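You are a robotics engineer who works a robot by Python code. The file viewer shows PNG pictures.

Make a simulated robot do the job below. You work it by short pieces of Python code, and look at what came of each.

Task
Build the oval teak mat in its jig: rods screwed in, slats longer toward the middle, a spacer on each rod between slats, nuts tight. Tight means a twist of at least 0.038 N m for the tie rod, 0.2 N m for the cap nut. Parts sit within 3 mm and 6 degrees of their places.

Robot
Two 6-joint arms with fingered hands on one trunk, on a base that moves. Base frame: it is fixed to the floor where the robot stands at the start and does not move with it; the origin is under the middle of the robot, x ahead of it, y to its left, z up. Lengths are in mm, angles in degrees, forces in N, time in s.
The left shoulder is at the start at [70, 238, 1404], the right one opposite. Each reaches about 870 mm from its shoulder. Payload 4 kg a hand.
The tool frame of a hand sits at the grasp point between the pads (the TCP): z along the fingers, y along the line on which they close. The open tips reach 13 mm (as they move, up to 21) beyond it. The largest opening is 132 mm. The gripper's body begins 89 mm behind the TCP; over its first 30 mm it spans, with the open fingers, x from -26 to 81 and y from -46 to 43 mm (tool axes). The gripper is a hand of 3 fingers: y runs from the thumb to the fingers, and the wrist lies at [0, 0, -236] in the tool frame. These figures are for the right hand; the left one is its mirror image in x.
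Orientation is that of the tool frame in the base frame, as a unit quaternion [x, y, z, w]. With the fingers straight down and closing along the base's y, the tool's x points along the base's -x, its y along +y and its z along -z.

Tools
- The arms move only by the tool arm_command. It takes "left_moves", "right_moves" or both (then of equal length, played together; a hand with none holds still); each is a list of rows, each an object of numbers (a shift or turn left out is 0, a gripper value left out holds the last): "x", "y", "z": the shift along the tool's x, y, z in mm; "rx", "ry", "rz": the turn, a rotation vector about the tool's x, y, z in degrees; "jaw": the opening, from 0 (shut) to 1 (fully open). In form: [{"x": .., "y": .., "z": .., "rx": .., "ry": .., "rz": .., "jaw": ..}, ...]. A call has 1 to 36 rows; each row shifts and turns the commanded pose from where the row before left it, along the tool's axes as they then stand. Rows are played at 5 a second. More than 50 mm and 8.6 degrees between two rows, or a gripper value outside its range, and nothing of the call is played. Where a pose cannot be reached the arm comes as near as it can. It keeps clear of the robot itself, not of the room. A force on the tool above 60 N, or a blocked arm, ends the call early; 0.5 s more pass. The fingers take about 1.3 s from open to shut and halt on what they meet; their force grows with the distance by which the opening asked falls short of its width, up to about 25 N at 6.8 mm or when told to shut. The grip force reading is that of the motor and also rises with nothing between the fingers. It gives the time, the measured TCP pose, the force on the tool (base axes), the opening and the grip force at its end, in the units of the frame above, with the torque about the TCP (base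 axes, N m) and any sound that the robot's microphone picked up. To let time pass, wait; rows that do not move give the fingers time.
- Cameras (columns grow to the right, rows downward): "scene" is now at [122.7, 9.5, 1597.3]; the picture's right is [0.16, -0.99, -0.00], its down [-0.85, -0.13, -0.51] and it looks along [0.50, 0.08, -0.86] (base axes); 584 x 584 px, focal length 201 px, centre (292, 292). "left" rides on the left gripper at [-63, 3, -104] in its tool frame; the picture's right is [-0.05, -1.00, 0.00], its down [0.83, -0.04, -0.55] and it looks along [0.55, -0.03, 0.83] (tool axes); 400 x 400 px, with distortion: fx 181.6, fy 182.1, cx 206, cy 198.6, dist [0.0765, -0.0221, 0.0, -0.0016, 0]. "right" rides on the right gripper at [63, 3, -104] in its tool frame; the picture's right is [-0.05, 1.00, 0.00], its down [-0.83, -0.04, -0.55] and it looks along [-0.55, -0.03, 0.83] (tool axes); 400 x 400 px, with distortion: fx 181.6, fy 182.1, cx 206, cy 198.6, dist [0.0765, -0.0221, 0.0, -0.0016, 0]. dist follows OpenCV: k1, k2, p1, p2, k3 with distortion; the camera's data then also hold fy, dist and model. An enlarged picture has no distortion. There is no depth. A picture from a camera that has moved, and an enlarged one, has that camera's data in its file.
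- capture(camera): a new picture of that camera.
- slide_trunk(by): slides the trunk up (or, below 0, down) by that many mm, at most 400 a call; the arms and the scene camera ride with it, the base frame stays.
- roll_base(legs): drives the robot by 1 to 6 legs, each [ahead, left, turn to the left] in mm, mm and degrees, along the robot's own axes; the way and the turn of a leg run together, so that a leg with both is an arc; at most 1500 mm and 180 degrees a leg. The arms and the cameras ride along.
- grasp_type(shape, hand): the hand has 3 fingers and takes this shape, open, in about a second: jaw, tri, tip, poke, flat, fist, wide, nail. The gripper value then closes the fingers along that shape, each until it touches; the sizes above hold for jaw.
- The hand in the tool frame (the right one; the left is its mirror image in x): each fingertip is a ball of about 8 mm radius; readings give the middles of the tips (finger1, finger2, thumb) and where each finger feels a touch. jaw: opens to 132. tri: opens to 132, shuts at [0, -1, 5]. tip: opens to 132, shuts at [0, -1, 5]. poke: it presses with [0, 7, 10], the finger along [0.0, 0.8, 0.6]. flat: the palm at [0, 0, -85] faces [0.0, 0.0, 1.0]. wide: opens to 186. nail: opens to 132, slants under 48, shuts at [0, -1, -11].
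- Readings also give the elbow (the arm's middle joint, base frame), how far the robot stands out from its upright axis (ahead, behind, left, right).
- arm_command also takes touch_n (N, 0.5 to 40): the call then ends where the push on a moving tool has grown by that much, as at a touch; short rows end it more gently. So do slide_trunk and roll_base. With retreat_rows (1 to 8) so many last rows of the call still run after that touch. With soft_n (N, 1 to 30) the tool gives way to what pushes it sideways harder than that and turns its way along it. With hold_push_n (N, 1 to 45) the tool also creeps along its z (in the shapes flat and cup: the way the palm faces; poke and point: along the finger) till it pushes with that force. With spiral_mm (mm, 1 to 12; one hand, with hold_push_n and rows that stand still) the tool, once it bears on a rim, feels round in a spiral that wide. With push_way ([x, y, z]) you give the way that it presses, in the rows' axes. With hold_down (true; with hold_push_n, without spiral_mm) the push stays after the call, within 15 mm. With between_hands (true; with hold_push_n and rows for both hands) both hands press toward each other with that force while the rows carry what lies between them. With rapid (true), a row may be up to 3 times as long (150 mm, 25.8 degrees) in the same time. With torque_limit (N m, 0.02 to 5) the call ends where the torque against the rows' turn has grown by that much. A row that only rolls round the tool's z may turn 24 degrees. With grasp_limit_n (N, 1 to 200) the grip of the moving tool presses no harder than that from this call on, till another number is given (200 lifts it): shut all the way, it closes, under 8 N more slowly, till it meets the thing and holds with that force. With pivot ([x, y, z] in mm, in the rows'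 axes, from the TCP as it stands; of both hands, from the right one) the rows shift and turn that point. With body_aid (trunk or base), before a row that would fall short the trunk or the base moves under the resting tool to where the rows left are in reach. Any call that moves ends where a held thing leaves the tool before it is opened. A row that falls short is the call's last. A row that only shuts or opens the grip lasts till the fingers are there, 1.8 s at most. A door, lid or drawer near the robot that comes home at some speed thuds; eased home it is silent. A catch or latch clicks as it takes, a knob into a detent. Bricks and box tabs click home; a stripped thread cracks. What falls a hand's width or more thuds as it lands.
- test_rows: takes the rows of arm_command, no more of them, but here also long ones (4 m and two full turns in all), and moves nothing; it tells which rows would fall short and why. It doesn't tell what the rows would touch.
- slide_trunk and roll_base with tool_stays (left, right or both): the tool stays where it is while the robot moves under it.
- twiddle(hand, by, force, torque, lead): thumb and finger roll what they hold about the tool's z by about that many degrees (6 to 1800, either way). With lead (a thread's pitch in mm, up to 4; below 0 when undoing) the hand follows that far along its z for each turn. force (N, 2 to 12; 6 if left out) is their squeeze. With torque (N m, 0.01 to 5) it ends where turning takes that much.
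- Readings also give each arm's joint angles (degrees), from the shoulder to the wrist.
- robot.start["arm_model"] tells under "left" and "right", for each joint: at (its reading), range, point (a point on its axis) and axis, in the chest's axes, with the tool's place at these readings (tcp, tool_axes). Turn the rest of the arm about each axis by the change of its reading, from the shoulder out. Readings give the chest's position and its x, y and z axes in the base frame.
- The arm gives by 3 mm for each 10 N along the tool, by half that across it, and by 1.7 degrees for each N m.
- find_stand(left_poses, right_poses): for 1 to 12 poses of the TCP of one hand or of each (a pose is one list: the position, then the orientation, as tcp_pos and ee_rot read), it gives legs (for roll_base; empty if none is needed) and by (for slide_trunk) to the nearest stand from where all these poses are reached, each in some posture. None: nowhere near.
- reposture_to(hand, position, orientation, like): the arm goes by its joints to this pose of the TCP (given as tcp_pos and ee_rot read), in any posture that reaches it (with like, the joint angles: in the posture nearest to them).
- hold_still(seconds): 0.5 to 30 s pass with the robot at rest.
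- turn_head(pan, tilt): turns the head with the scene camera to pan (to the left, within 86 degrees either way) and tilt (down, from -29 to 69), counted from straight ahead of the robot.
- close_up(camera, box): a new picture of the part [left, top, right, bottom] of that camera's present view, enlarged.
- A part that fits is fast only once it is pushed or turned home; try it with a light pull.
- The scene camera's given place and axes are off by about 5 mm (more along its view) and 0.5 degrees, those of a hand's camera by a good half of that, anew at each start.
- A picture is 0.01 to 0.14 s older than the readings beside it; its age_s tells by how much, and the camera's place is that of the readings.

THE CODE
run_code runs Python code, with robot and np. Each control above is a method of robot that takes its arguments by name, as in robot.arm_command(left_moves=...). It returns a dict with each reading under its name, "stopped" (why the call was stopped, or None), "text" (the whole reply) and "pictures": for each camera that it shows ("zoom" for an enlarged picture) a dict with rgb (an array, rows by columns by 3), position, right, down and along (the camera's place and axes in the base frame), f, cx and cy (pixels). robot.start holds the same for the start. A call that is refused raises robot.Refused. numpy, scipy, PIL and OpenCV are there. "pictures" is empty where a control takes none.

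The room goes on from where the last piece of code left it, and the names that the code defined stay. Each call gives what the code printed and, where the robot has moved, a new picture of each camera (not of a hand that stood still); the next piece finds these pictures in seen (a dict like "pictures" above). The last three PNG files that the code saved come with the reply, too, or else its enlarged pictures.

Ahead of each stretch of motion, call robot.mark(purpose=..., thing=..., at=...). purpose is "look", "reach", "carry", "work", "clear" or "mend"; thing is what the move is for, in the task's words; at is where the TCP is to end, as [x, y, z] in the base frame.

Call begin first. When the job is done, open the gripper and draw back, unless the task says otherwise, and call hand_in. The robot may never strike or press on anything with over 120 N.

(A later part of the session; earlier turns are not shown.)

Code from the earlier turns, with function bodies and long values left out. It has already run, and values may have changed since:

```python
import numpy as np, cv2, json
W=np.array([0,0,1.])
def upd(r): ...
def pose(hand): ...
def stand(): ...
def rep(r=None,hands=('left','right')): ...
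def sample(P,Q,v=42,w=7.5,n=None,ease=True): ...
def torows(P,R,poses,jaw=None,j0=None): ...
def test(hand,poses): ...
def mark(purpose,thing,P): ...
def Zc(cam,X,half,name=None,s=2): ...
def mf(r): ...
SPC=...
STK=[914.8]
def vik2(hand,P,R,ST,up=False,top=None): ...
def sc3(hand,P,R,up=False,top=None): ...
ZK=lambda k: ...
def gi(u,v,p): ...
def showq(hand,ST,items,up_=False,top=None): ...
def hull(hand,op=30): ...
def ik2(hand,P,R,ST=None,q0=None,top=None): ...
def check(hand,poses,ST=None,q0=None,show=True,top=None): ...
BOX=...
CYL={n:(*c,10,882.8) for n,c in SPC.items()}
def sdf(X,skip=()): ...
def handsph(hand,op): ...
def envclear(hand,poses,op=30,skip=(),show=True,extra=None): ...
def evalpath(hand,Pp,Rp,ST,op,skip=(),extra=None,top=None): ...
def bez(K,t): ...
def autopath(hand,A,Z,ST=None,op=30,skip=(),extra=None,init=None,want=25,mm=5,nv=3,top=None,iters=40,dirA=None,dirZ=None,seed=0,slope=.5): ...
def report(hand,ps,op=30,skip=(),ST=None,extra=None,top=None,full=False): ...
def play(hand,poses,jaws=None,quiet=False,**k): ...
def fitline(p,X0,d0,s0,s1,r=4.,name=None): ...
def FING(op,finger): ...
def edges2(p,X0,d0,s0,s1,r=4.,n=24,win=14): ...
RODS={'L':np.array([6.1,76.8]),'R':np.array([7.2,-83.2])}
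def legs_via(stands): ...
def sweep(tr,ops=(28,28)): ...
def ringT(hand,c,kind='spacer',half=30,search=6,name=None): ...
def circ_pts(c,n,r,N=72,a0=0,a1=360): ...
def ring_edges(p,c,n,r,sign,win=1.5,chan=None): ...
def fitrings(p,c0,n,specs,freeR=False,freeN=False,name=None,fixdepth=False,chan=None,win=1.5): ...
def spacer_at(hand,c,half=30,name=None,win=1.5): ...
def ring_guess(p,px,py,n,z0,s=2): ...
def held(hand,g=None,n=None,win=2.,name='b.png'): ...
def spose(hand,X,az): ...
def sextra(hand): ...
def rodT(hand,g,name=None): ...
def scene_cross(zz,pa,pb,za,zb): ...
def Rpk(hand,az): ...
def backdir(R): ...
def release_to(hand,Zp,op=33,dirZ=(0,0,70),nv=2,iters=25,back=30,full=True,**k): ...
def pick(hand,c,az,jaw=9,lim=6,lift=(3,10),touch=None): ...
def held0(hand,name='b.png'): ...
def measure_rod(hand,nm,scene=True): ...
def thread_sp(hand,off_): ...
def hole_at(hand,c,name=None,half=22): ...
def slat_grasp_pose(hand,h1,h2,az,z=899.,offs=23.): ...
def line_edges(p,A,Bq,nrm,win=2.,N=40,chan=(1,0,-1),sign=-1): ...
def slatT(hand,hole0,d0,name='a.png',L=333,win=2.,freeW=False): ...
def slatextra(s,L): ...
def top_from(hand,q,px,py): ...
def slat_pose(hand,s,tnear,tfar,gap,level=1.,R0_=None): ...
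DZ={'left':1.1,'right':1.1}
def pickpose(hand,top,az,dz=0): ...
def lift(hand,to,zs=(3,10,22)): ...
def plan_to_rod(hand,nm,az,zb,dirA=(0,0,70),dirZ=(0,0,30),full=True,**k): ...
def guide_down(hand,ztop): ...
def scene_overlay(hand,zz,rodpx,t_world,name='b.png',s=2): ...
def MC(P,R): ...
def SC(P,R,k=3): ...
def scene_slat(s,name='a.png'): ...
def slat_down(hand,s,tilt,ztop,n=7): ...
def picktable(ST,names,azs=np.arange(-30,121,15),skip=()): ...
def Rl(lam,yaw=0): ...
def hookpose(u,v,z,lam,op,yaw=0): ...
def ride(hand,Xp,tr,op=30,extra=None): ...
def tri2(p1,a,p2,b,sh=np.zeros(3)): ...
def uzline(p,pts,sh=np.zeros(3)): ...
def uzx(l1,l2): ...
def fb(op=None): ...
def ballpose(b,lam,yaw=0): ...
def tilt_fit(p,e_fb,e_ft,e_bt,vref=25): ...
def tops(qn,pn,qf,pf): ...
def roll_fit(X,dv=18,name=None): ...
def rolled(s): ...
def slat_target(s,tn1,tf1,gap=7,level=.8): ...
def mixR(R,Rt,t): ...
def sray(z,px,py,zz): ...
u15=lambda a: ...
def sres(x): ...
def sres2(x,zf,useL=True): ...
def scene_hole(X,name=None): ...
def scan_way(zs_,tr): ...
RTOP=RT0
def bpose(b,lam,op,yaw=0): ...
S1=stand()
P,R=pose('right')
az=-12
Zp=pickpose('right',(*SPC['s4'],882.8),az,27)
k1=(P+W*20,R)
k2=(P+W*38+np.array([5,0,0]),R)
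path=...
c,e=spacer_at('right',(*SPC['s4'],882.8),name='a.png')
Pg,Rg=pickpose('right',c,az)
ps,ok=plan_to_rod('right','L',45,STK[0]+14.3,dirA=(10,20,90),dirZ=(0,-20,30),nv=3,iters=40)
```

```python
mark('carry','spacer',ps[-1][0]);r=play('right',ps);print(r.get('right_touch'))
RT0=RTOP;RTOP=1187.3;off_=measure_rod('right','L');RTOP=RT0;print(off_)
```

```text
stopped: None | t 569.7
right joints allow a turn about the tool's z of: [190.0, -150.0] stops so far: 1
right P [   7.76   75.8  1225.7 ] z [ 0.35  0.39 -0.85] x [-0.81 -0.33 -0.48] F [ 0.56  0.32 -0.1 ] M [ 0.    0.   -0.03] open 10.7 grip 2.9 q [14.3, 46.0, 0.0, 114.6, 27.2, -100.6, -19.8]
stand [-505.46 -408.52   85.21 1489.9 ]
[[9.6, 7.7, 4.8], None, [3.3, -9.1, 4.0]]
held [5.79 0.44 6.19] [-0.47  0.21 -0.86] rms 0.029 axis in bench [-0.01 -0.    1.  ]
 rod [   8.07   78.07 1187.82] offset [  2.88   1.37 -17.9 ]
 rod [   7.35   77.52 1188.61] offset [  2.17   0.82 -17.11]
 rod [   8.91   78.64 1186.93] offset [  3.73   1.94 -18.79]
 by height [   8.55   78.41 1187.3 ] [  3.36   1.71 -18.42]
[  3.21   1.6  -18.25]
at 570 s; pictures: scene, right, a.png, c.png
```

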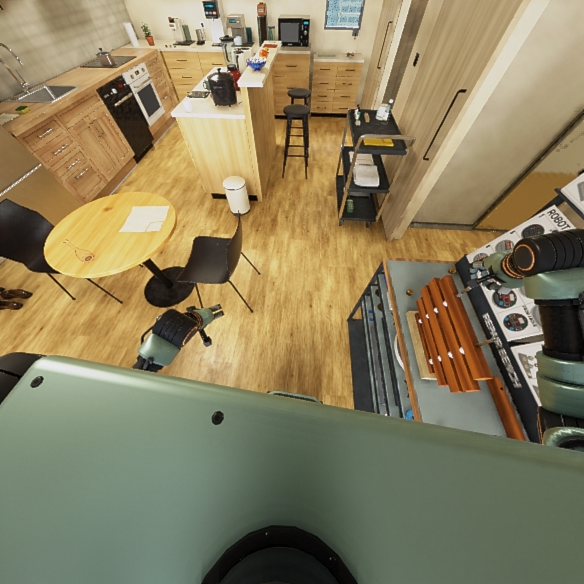

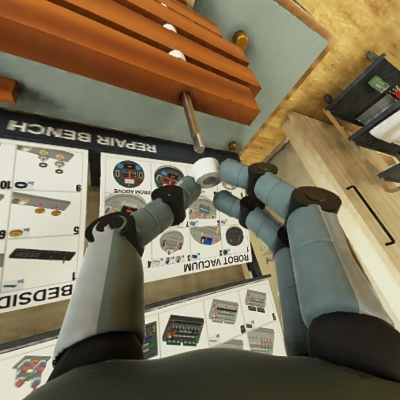

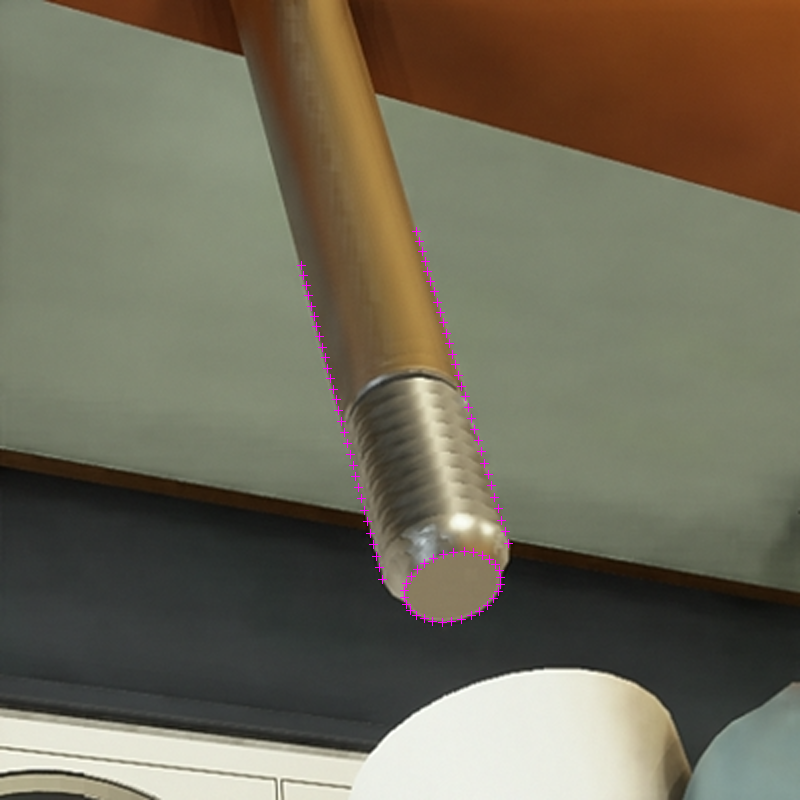

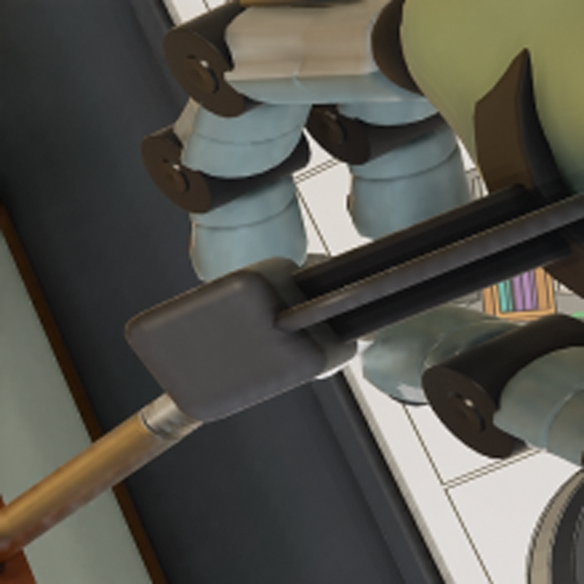

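```python
r=thread_sp('right',np.array([2.8,1.3,-17.9]))
if not r['stopped']:
    r=guide_down('right',STK[0]+14.0)
    print(r['stopped'], pose('right')[0])
    CYL['spL']=(7,77,9.6,1133)
    S0=stand();S2=np.array([-435,-427,70.6,S0[3]]);L_,tr=legs_via([S2[:3]])
    for o in scan_way((1160,1172),tr): print(o)
```

```text
stopped: None | t 571.7
right joints allow a turn about the tool's z of: [190.0, -150.0] stops so far: 1
right P [  10.99   77.42 1193.7 ] z [ 0.35  0.39 -0.85] x [-0.81 -0.33 -0.48] F [-0.45  0.5   0.2 ] M [ 0.03 -0.   -0.01] open 10.7 grip 2.5 q [11.0, 44.5, 0.0, 112.5, 24.8, -96.0, -20.4]
stand [-505.46 -408.52   85.21 1489.9 ]
[[9.0, 8.3, 5.3], None, [2.6, -8.8, 4.0]]
held [5.5  0.43 6.75] [-0.48  0.23 -0.85] rms 0.036 axis in bench [-0.01  0.02  1.  ]
stopped: None | t 572.8
right joints allow a turn about the tool's z of: [190.0, -150.0] stops so far: 1
right P [  10.36   77.99 1144.6 ] z [ 0.35  0.39 -0.85] x [-0.81 -0.33 -0.48] F [-0.11 -0.28  0.6 ] M [ 0.    0.01 -0.03] open 10.8 grip 3.0 q [6.9, 40.3, 0.0, 109.1, 19.8, -89.7, -21.8]
stand [-505.46 -408.52   85.21 1489.9 ]
[[9.0, 7.9, 4.5], None, [3.0, -9.0, 4.2]]
None [  10.36   77.99 1144.6 ]
(np.float64(5.0), -100, -85, 1160, 15, 40, np.float64(5.0), 24.5)
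(3.5, -60, -100, 1172, 15, 24, np.float64(4.9), 12.3)
(3.5, -60, -100, 1160, 15, 24, np.float64(5.4), 12.1)
at 573 s; pictures: scene, right, b.png
```

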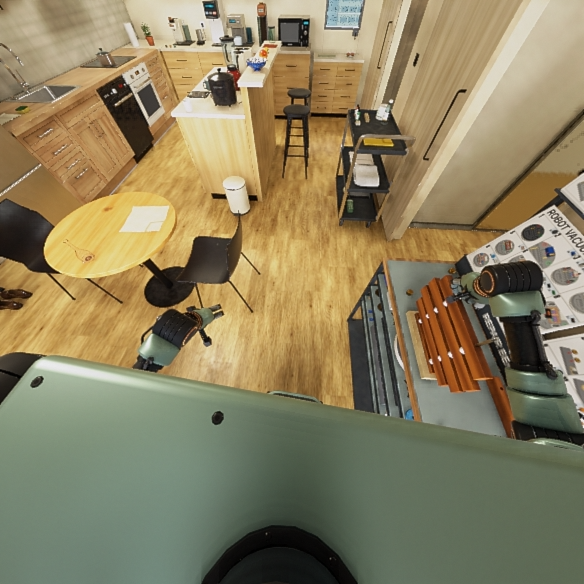

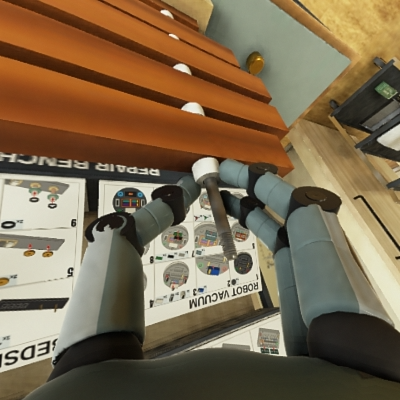

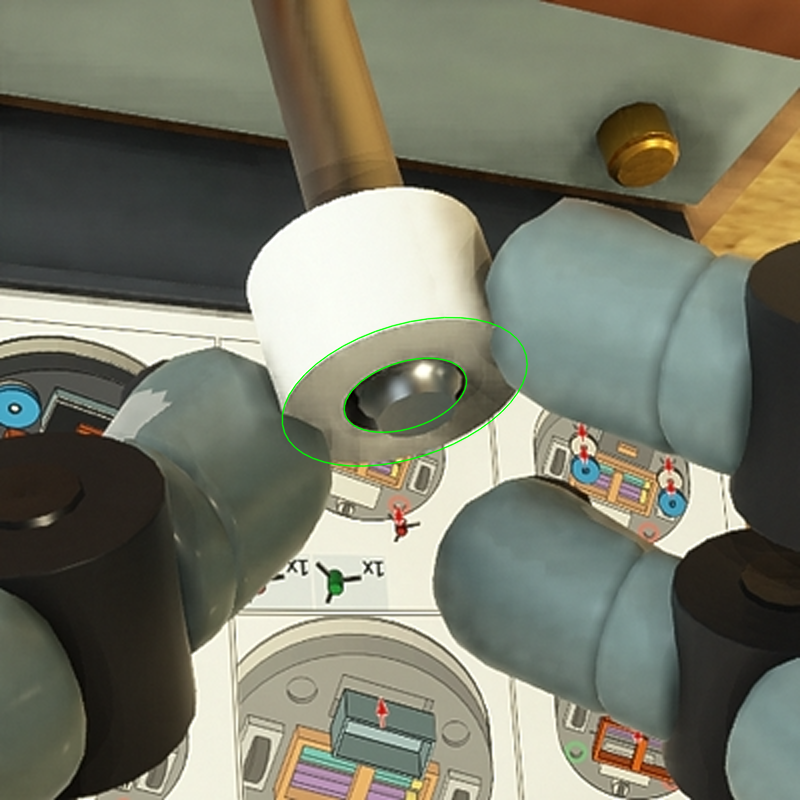

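```python
P,R=pose('right');best_=[]
for X in [(-30,20,1230),(-45,-10,1230),(-45,-40,1230),(-60,-20,1230),(-30,-40,1232)]:
    Xp=(np.array(X,float),R);print(X);Xe=ride('right',Xp,tr[1::2])
SPC['s1']=(-1.0,-296.5);picktable(S2,['s1'],azs=np.arange(15,106,15))
```

```text
(-30, 20, 1230)
[[  14  -14 1230   10  189   48]
 [  56  -51 1230   10  159   56]
 [  96  -90 1230   10  130   71]
 [ 133 -132 1230   10  102  104]]
(-45, -10, 1230)
[[  -3  -43 1230    0  189   27]
 [  38  -79 1230    0  159   35]
 [  76 -117 1230    0  130   55]
 [ 111 -158 1230    0  102   93]]
(-45, -40, 1230)
[[  -4  -73 1230  -99  189   25]
 [  34 -109 1230  -99  159   29]
 [  70 -146 1230  -99  130   61]
 [ 104 -187 1230  -99  102  103]]
(-60, -20, 1230)
[[ -18  -52 1230    2  189   27]
 [  22  -87 1230    2  159   30]
 [  59 -124 1230    2  130   45]
 [  94 -163 1230    2  102   84]]
(-30, -40, 1232)
[[  11  -74 1232  -99  189   29]
 [  49 -110 1232  -99  159   37]
 [  85 -149 1232  -99  130   72]
 [ 118 -190 1232  -99  102  116]]
az        15      30      45      60      75      90     105
s1    23/ 29  24/ 24  20/ 17  17/ 15  15/ 18  15/ 24  15/ 33
at 573 s; pictures: none, as the robot has not moved
```

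```python
Xp=(np.array([-30,25,1228.]),R)
ps=release_to('right',Xp,op=33,dirZ=(0,10,-25),nv=1,want=30,back=25)
t_=robot.test_rows(right_moves=torows(*pose('right'),ps))['text'];print(t_[:100]);o=envclear('right',ps[1:],33)
az=45;Zp=pickpose('right',(*SPC['s1'],882.8),az,27)
if t_.startswith('every') and o[0][1][0]>4:
    mark('clear','spacer',Xp[0]);r=play('right',ps,{0:33})
    mark('reach','spacer',Zp[0]);r=robot.roll_base(legs=L_);upd(r);rep(r,('right',))
    ps2=sample(*autopath('right',pose('right'),Zp,op=30,dirZ=(0,-10,70),nv=3,iters=35,want=35,init=[[20,-40,0],[30,-50,0],[20,-40,0]]));report('right',ps2,30,full=True);test('right',ps2)
    z=Zc('scene',(7,-3,1100),55,'b.png',1)
```

```text
[[  -4   70 1148    6   40  112   19  -91  -21   20  115    9]
 [ -17   67 1156    6   39  114   19  -94  -21   20  120   17]
 [ -41   62 1173    7   37  119   17  -99  -23   16  114   35]
 [ -37   43 1199    5   45  124   25 -100  -16   15  133   36]
 [ -31   30 1218    4   53  127   32 -100   -9   13  164   46]
 [ -30   25 1228    4   57  128   35 -100   -6   12  177   54]]
6 rows; margin 11.6 (row 5), arm 114, hand 9 (row 0), jump 8 end q [   4.   57.    0.  128.   35. -100.   -6.]
every row is in reach
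right fingertips at the last pose, as now bent (base frame): [[397.0, -3.0, 12
  clear [('B1', (8.7, 29, 0)), ('spL', (9.1, 29, 0)), ('rodL', (10.1, 20, 0)), ('D1', (60.7, 29, 0))]
stopped: None | t 575.8
right joints allow a turn about the tool's z of: [170.0, -160.0] stops so far: 1
right P [ -28.48   23.92 1226.5 ] z [ 0.35  0.39 -0.85] x [-0.81 -0.34 -0.48] F [-0.11 -0.28 -0.6 ] M [ 0.01  0.01 -0.03] open 31.5 grip 0.1 q [3.6, 57.3, 0.0, 128.3, 35.3, -99.9, -4.9]
stand [-505.46 -408.52   85.21 1491.5 ]
stopped: None | t 577.6
stops so far: 1
right P [ 140.63 -132.66 1225.9 ] z [ 0.43  0.28 -0.85] x [-0.87 -0.12 -0.48] F [ 0.22  0.02 -0.5 ] M [-0.01  0.04  0.01] open 31.3 grip 0.0 q [3.5, 57.2, 0.0, 128.3, 35.2, -99.9, -5.0]
stand [-434.17 -430.85   70.21 1491.8 ]
[[ 137 -143 1208    0   56  128   32  -98   -5   12  100   98]
 [ 130 -164 1174   -9   58  130   28  -93   -1   11  100   84]
 [ 122 -188 1142  -17   59  131   24  -88    2   10  100   72]
 [ 113 -212 1110  -25   60  132   19  -83    5   10  100   47]
 [ 103 -236 1079  -33   58  131   13  -78    6   11  100   42]
 [  91 -260 1048  -39   55  130    7  -73    4   13  100   36]
 [  71 -279 1018  -43   47  129    1  -67   -1   15  100   45]
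 [  44 -291  989  -45   36  127   -5  -62   -9   17  100   53]
 [  17 -298  959  -46   25  123  -10  -55  -17   20  100   60]
 [   4 -299  932  -45   20  118  -12  -49  -22   21  100   35]
 [   2 -298  918  -45   19  115  -12  -46  -24   21  100   22]]
11 rows; margin 10.2 (row 3), arm 100, hand 22 (row 10), jump 11 end q [-45.  19.   0. 115. -12. -46. -24.]
every row is in reach
right fingertips at the last pose, as now bent (base frame): [[536.0, -285.0, 910.0], [550.0, -270.0, 923.0], [581.0, -309.0, 911.0]]
at 578 s; pictures: scene, right, left, b.png
```

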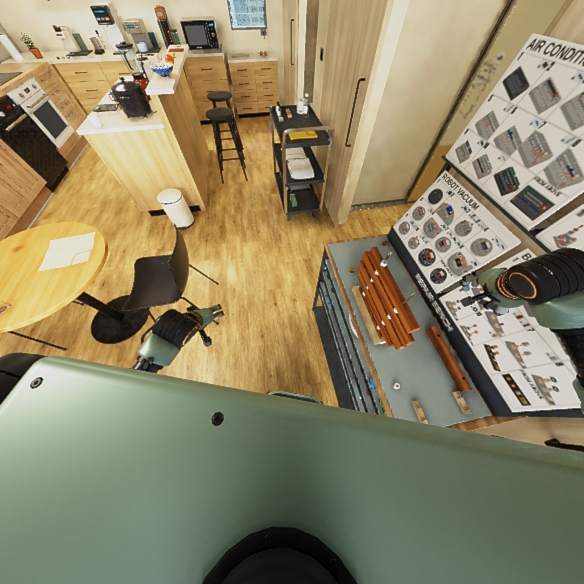

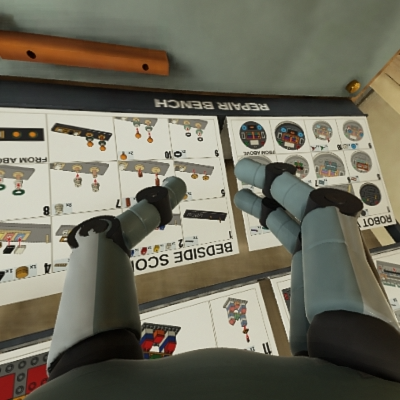

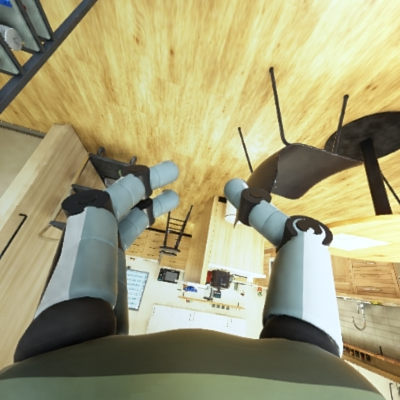

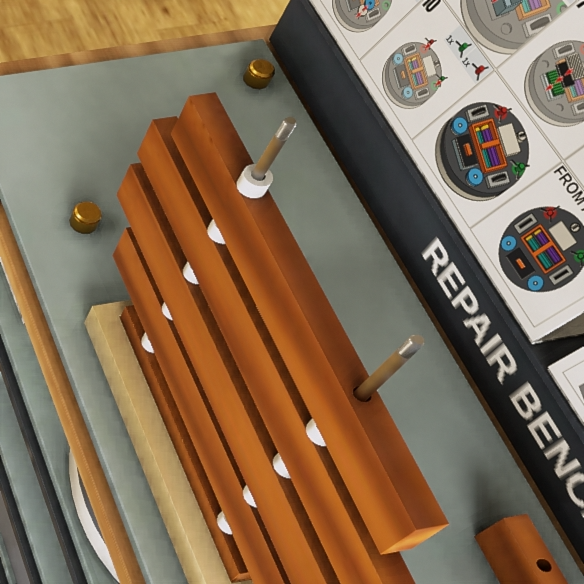

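```python
mark('reach','spacer',Zp[0]);r=play('right',ps2,{2:27.5})
c,e=spacer_at('right',(*SPC['s1'],882.8),name='a.png');print(c,e)
```

```text
stopped: None | t 580.8
right joints allow a turn about the tool's z of: [190.0, -140.0] stops so far: 1
right P [  -1.33 -297.47  918.8 ] z [ 0.4   0.36 -0.84] x [-0.78 -0.35 -0.52] F [ 0.5  -0.09 -0.3 ] M [ 0.02  0.02 -0.03] open 27.2 grip 0.2 q [-45.7, 18.4, 0.0, 116.2, -12.8, -45.8, -23.3]
stand [-434.26 -430.81   70.21 1491.1 ]
[  -1.84 -295.07  880.87] 0.014546203128764201
at 581 s; pictures: scene, right, a.png
```

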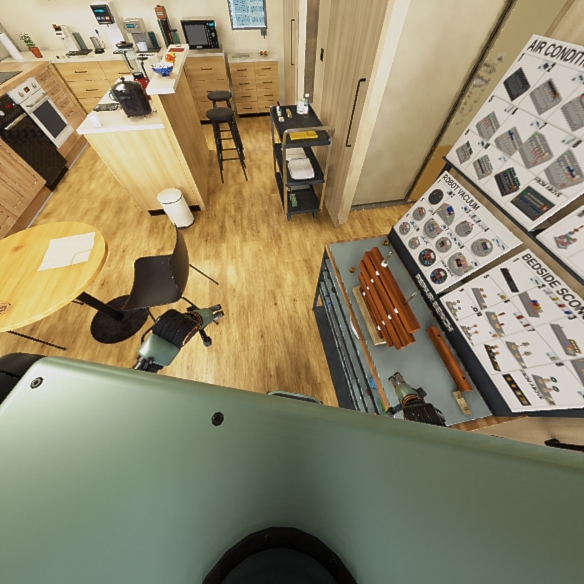

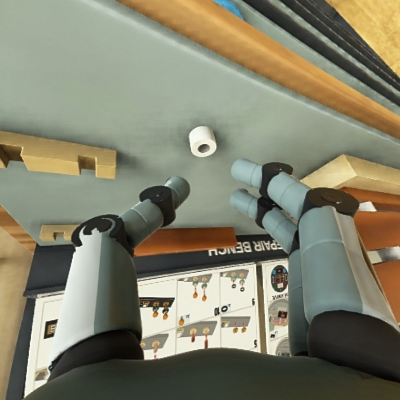

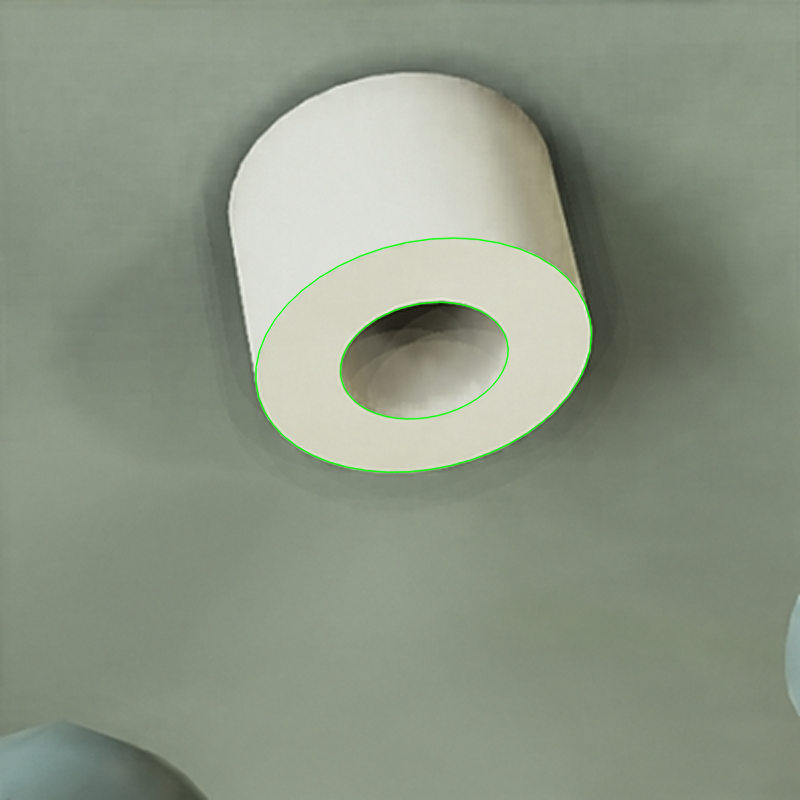

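```python
DZ['right']=1.5
r=pick('right',c,az)
lift('right',(*RODS['R'],1225),zs=(3,10,22));del CYL['s1']
ps,ok=plan_to_rod('right','R',88,STK[0]+14.3,dirA=(20,0,80),dirZ=(0,-20,30),nv=3,iters=40,init=[[40,-10,0],[60,-20,0],[40,-10,0]])
```

```text
shift [  2.29   1.3  -29.45]
down None [0.53 1.45 1.75] [ 0.71 -0.39  2.6 ] [None, None, [5.1, -26.0, 14.5]]
shut 11.3 5.7 [[14.0, 12.6, 9.9], None, [5.1, -6.1, 2.4]] [-0.99  0.5   2.6 ]
stopped: None | t 584.2
right joints allow a turn about the tool's z of: [190.0, -140.0] stops so far: 1
right P [   1.25 -295.59  911.6 ] z [ 0.4   0.36 -0.84] x [-0.78 -0.35 -0.52] F [ 0.59  0.41 -0.3 ] M [0.03 0.01 0.01] open 10.0 grip 3.3 q [-44.5, 17.7, 0.0, 114.2, -12.9, -44.9, -24.0]
stand [-434.26 -430.81   70.21 1491.1 ]
[[11.0, 7.4, 3.8], None, [4.8, -8.4, 3.0]] [[12.7, 13.9, 5.3], [-12.6, 11.0, 4.5], [0.2, -13.5, 4.1]]
held [8.78 0.51 4.5 ] [-0.47  0.21 -0.86] rms 0.022 axis in bench [-0.08  0.04  1.  ]
6 rows; margin 16.2 (row 0), arm 100, hand 8 (row 5), jump 1 end q [ -3.  40.   0. 124.  44. -81. -65.]
[[   7 -296  930  -45   21  117  -12  -47  -23   21  100   34]
 [  24 -297  966  -47   28  124  -10  -55  -20   19  100   62]
 [  42 -294 1001  -47   37  129   -7  -64  -17   15  100   58]
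 [  58 -286 1036  -44   46  134   -1  -73  -14   10  100   48]
 [  70 -273 1070  -40   55  137    7  -81  -13    7  100   48]
 [  79 -253 1104  -34   63  138   17  -86  -13    6  100   45]
 [  82 -230 1135  -27   68  139   26  -89  -16    5  100   44]
 [  81 -203 1163  -18   68  138   34  -91  -22    6  100   46]
 [  73 -173 1188  -10   65  137   40  -92  -29    7  100   59]
 [  59 -145 1208   -3   61  136   44  -93  -37    8  100   49]
 [  42 -120 1222    2   56  135   48  -94  -43    9  100   36]
 [  24  -97 1231    5   52  133   51  -93  -49   11  100   24]
 [  13  -83 1230    6   49  131   53  -91  -54   13  100   17]
 [  11  -77 1226    6   49  129   54  -89  -56   15  100   12]]
14 rows; margin 5.2 (row 6), arm 100, hand 12 (row 13), jump 9 end q [  6.  49.   0. 129.  54. -89. -56.]
every row is in reach
at 584 s; pictures: scene, right, b.png
```

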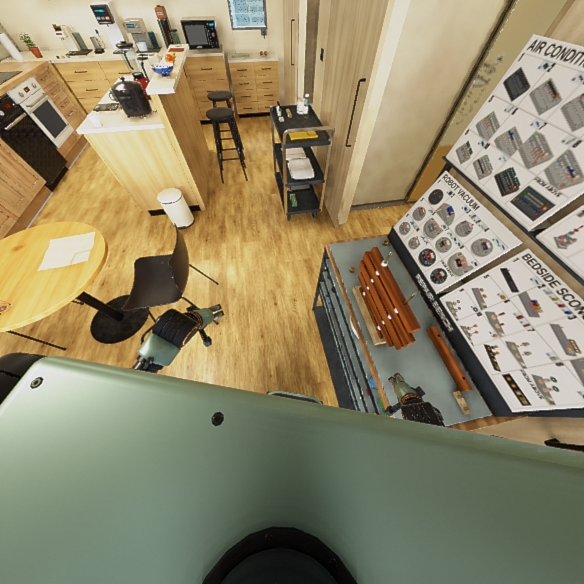

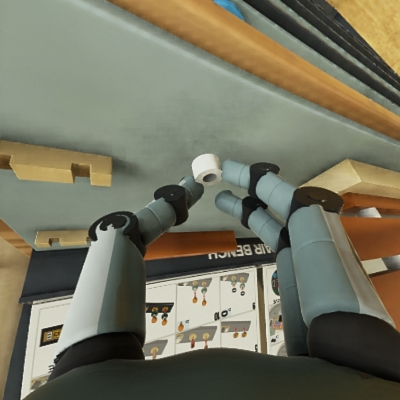

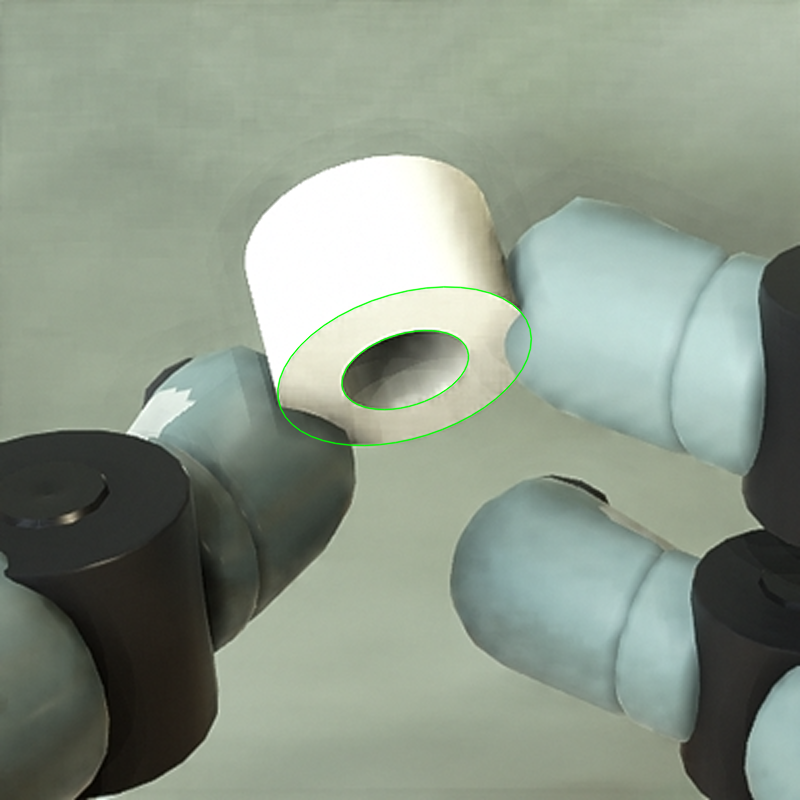

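```python
mark('carry','spacer',ps[-1][0]);r=play('right',ps);print(r.get('right_touch'))
RODS['R']=(6.6,-81.0);RT0=RTOP;RTOP=1187.3;off_=measure_rod('right','R');RTOP=RT0;print(off_)
```

```text
stopped: None | t 588.2
right joints allow a turn about the tool's z of: [220.0, -110.0] stops so far: 1
right P [  11.85  -74.66 1223.2 ] z [-0.03  0.51 -0.86] x [-0.38 -0.8  -0.46] F [-0.07  0.35 -0.2 ] M [0. 0. 0.] open 8.9 grip 1.2 q [5.1, 50.4, 0.0, 129.9, 54.9, -88.1, -55.1]
stand [-434.26 -430.81   70.21 1491.1 ]
[[10.9, 7.8, 3.5], None, [5.2, -7.4, 2.8]]
held [9.28 0.54 4.4 ] [-0.46  0.22 -0.86] rms 0.018 axis in bench [-0.01  0.    1.  ]
 rod [   5.97  -79.7  1185.93] offset [ -1.84   0.04 -17.31]
 rod [   5.83  -80.88 1187.08] offset [ -1.98  -1.14 -16.16]
 rod [   6.13  -78.75 1185.  ] offset [ -1.68   0.99 -18.25]
 by height [   5.74  -81.1  1187.3 ] [ -2.07  -1.36 -15.94]
[ -1.86  -0.07 -17.2 ]
at 588 s; pictures: scene, right, a.png, c.png
```

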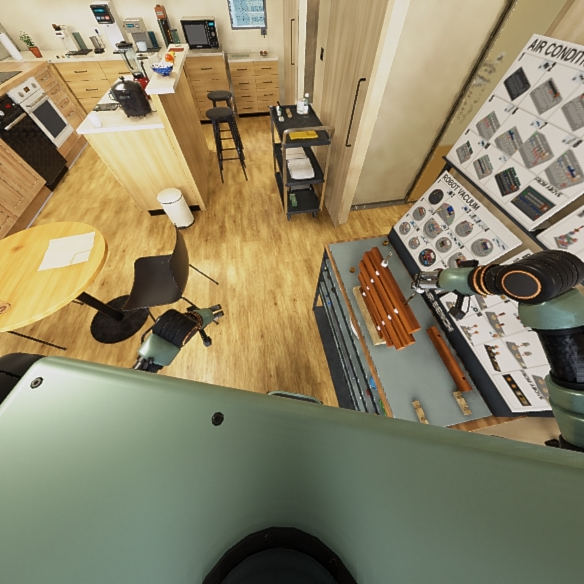

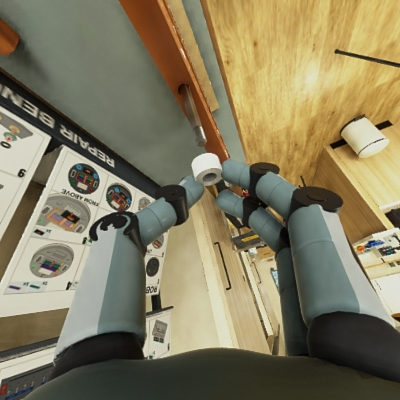

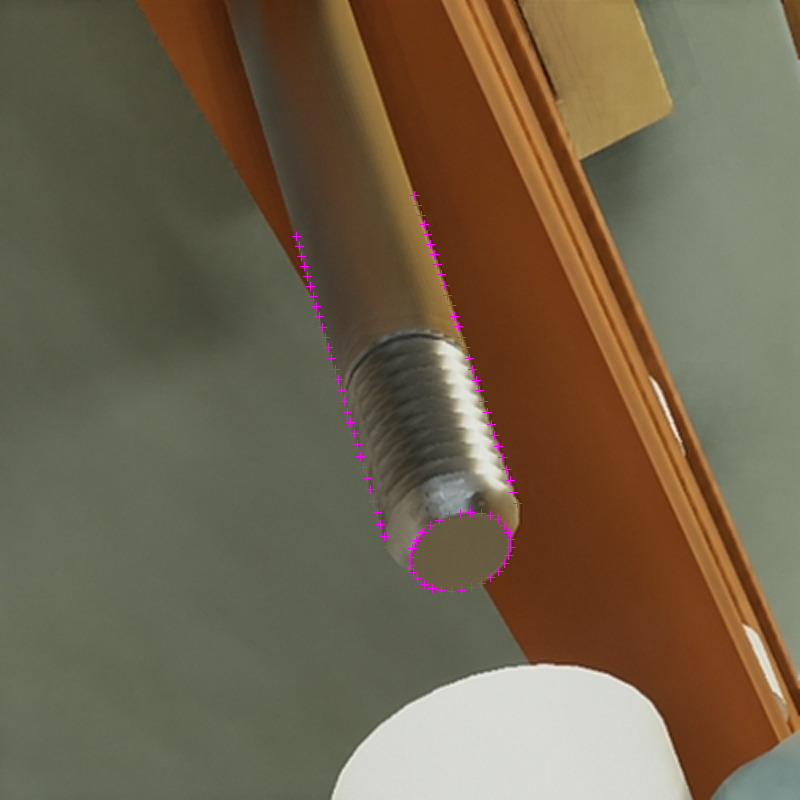

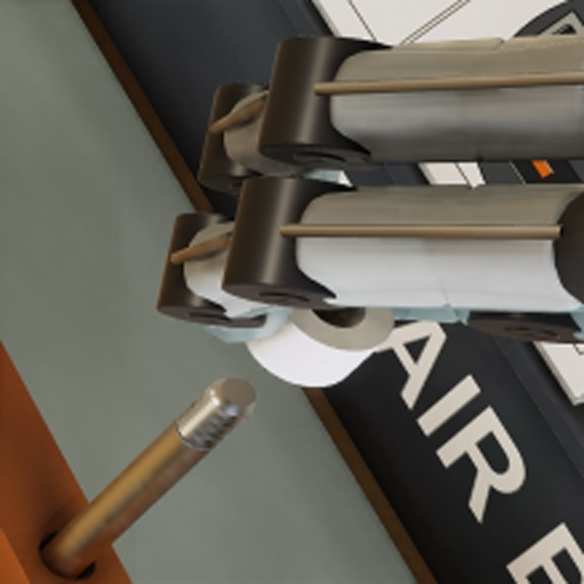

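```python
r=thread_sp('right',np.array([-1.87,-0.15,-17.1]))
if not r['stopped']:
    r=guide_down('right',STK[0]+14.0)
    print(r['stopped'], pose('right')[0])
```

```text
stopped: None | t 590.3
right joints allow a turn about the tool's z of: [230.0, -110.0] stops so far: 1
right P [   7.95  -77.96 1192.8 ] z [-0.03  0.51 -0.86] x [-0.38 -0.8  -0.47] F [ 1.35  0.43 -0.1 ] M [ 0.03  0.02 -0.01] open 9.0 grip 1.2 q [0.9, 46.8, 0.0, 129.0, 50.2, -85.8, -58.0]
stand [-434.26 -430.81   70.21 1491.1 ]
[[10.7, 7.9, 3.8], None, [5.9, -8.4, 3.7]]
held [9.38 0.35 4.64] [-0.42  0.21 -0.88] rms 0.022 axis in bench [-0.01 -0.05  1.  ]
stopped: None | t 591.6
right joints allow a turn about the tool's z of: [230.0, -100.0] stops so far: 1
right P [   9.7   -76.82 1143.2 ] z [-0.03  0.51 -0.86] x [-0.38 -0.8  -0.46] F [ 1.21  0.6  -0.1 ] M [-0.04 -0.01  0.01] open 8.5 grip 0.8 q [-3.8, 40.5, 0.0, 125.0, 43.9, -81.6, -64.2]
stand [-434.26 -430.81   70.21 1491.1 ]
[[11.5, 7.9, 4.0], None, [4.7, -8.4, 3.4]]
None [   9.7   -76.82 1143.2 ]
at 592 s; pictures: scene, right, b.png
```

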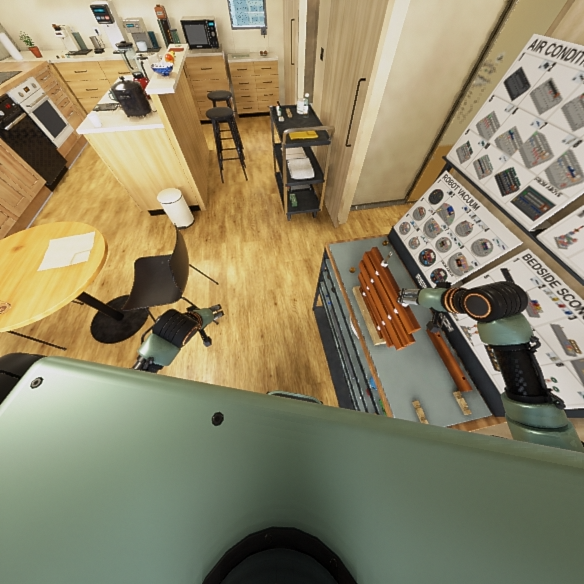

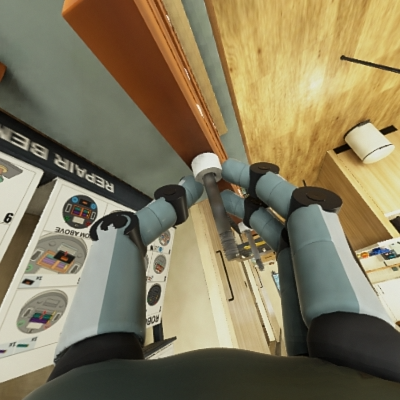

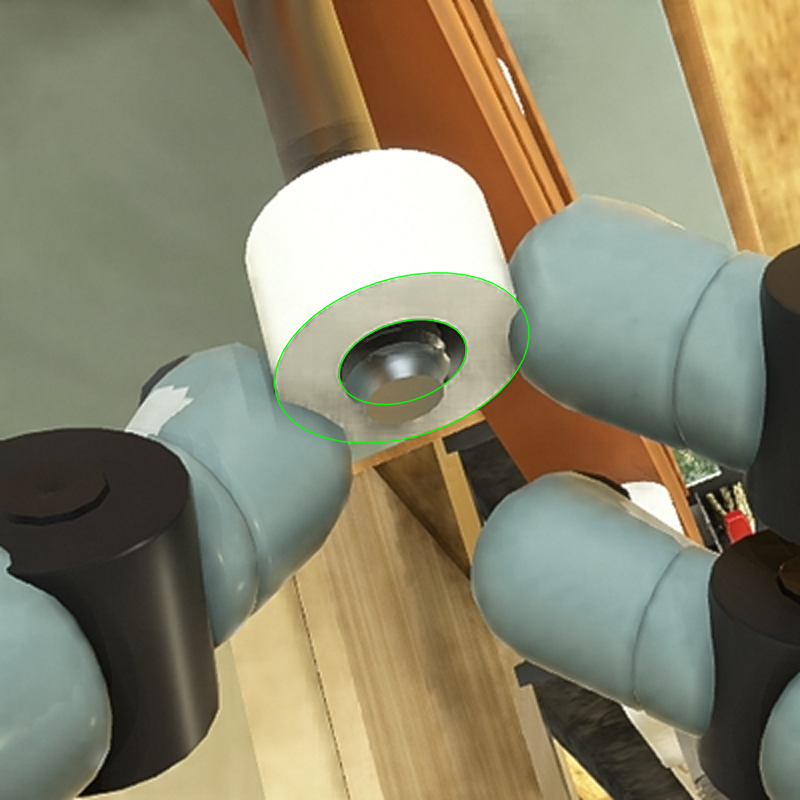

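```python
CYL['spR']=(7,-82,9.6,1133);BOX['C']=(228,-236,0.54,120,10,870.7,910.8)
Pg,Rg=slat_grasp_pose('right',(227.3,-156),(228.8,-316),-90,offs=8);print(Pg);envclear('right',[(Pg,Rg)],30,skip=('C',))
Zp=(Pg+W*50,Rg);showq('right',stand(),{'g':(Pg,Rg),'p':Zp})
ps=release_to('right',Zp,op=33,dirZ=(-10,0,50),nv=2,want=35);test('right',ps)
```

```text
[ 228.12 -244.    899.  ]
  clear [('strip', (5.9, 26, 0)), ('wall', (6.4, 26, 0)), ('rest2', (98.4, 29, 0)), ('A1', (162.1, 35, 0))]
g          [  7  39  59  41 -73  50] m20 (other 20) c100
p          [  2  45  70  46 -79  56] m17 (other 17) c100
[[   5  -92 1146   -6   44  127   46  -79  -62   17  100    8]
 [   2  -98 1151   -5   43  128   46  -84  -59   16  100   10]
 [  -7 -117 1162   -3   43  131   46  -93  -51   13  100   19]
 [ -14 -141 1173   -2   44  135   48 -100  -41    9  100   34]
 [ -17 -163 1182   -2   47  137   50 -104  -32    7  100   44]
 [ -14 -183 1187   -2   52  139   54 -106  -22    5  100   57]
 [  -4 -198 1188   -4   58  139   57 -104  -13    5  100   58]
 [  12 -209 1184   -6   64  137   60 -101   -6    7  100   54]
 [  32 -216 1176   -8   68  135   62  -98    0    6  100   49]
 [  54 -220 1165   -9   70  131   62  -96    4    5  100   43]
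 [  78 -223 1151   -9   68  126   60  -97    7    6  100   49]
 [ 101 -224 1135   -8   64  121   57  -98    8    8  100   65]
 [ 124 -224 1117   -6   61  115   54  -99   10   10  100   86]
 [ 144 -224 1099   -5   57  109   50  -99   11   11  100   75]
 [ 163 -225 1080   -3   54  104   47  -99   14   13  100   75]
 [ 179 -226 1061   -1   52   98   45  -98   17   14  100   84]
 [ 192 -228 1043    0   50   93   43  -96   20   15  100   93]
 [ 203 -230 1026    1   48   88   42  -94   24   16  100   74]
 [ 211 -233 1009    2   47   84   41  -91   28   17  100   59]
 [ 217 -236  994    3   46   80   41  -89   33   17  100   46]
 [ 222 -239  981    3   46   77   42  -87   38   17  100   37]
 [ 225 -241  969    3   45   74   43  -84   44   17  100   30]
 [ 226 -243  958    3   45   72   44  -81   49   17  100   25]
 [ 228 -244  952    2   45   71   46  -79   54   17  100   22]
 [ 228 -244  949    2   45   70   46  -79   56   17  100   21]]
25 rows; margin 5.0 (row 5), arm 100, hand 8 (row 0), jump 10 end q [  2.  45.   0.  70.  46. -79.  56.]
every row is in reach
right fingertips at the last pose, as now bent (base frame): [[763.0, -144.0, 944.0], [770.0, -167.0, 945.0], [741.0, -166.0, 945.0]]
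at 592 s; pictures: scene
```

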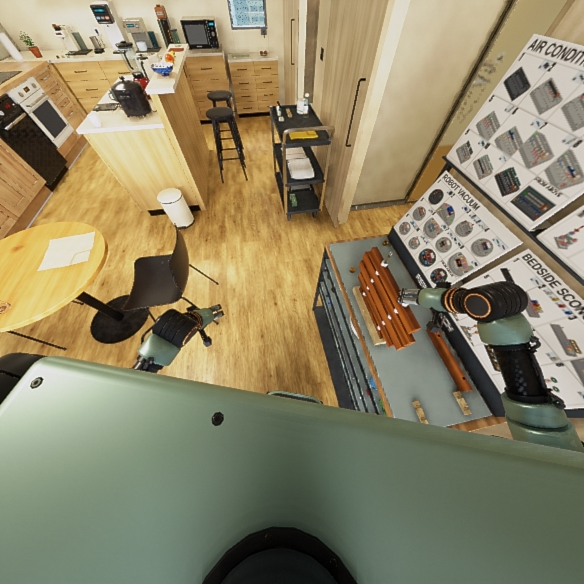

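```python
mark('clear','spacer',ps[3][0]);mark('reach','slat',Zp[0])
r=play('right',ps,{0:33,9:29})
hC2=hole_at('right',(228.8,-316,910.8),'a.png');print(hC2)
hC1=hole_at('right',(227.3,-156,910.8),'b.png');print(hC1)
z=Zc('scene',(7,-3,1100),55,'c.png',1)
```

```text
stopped: None | t 598.3
right joints allow a turn about the tool's z of: [110.0, -220.0] stops so far: 1
right P [ 230.18 -243.83  948.8 ] z [ 0.  0. -1.] x [-0.01  1.    0.  ] F [0.  0.  0.4] M [ 0.01 -0.01 -0.01] open 29.4 grip 0.1 q [0.8, 46.1, 0.0, 72.0, 47.1, -78.2, 56.5]
stand [-434.26 -430.81   70.21 1491.1 ]
(array([ 228.91, -316.11,  910.8 ]), array([5.39]), 0.053)
(array([ 227.14, -156.89,  910.8 ]), array([5.13]), 0.048)
at 598 s; pictures: scene, right, a.png, b.png, c.png
```

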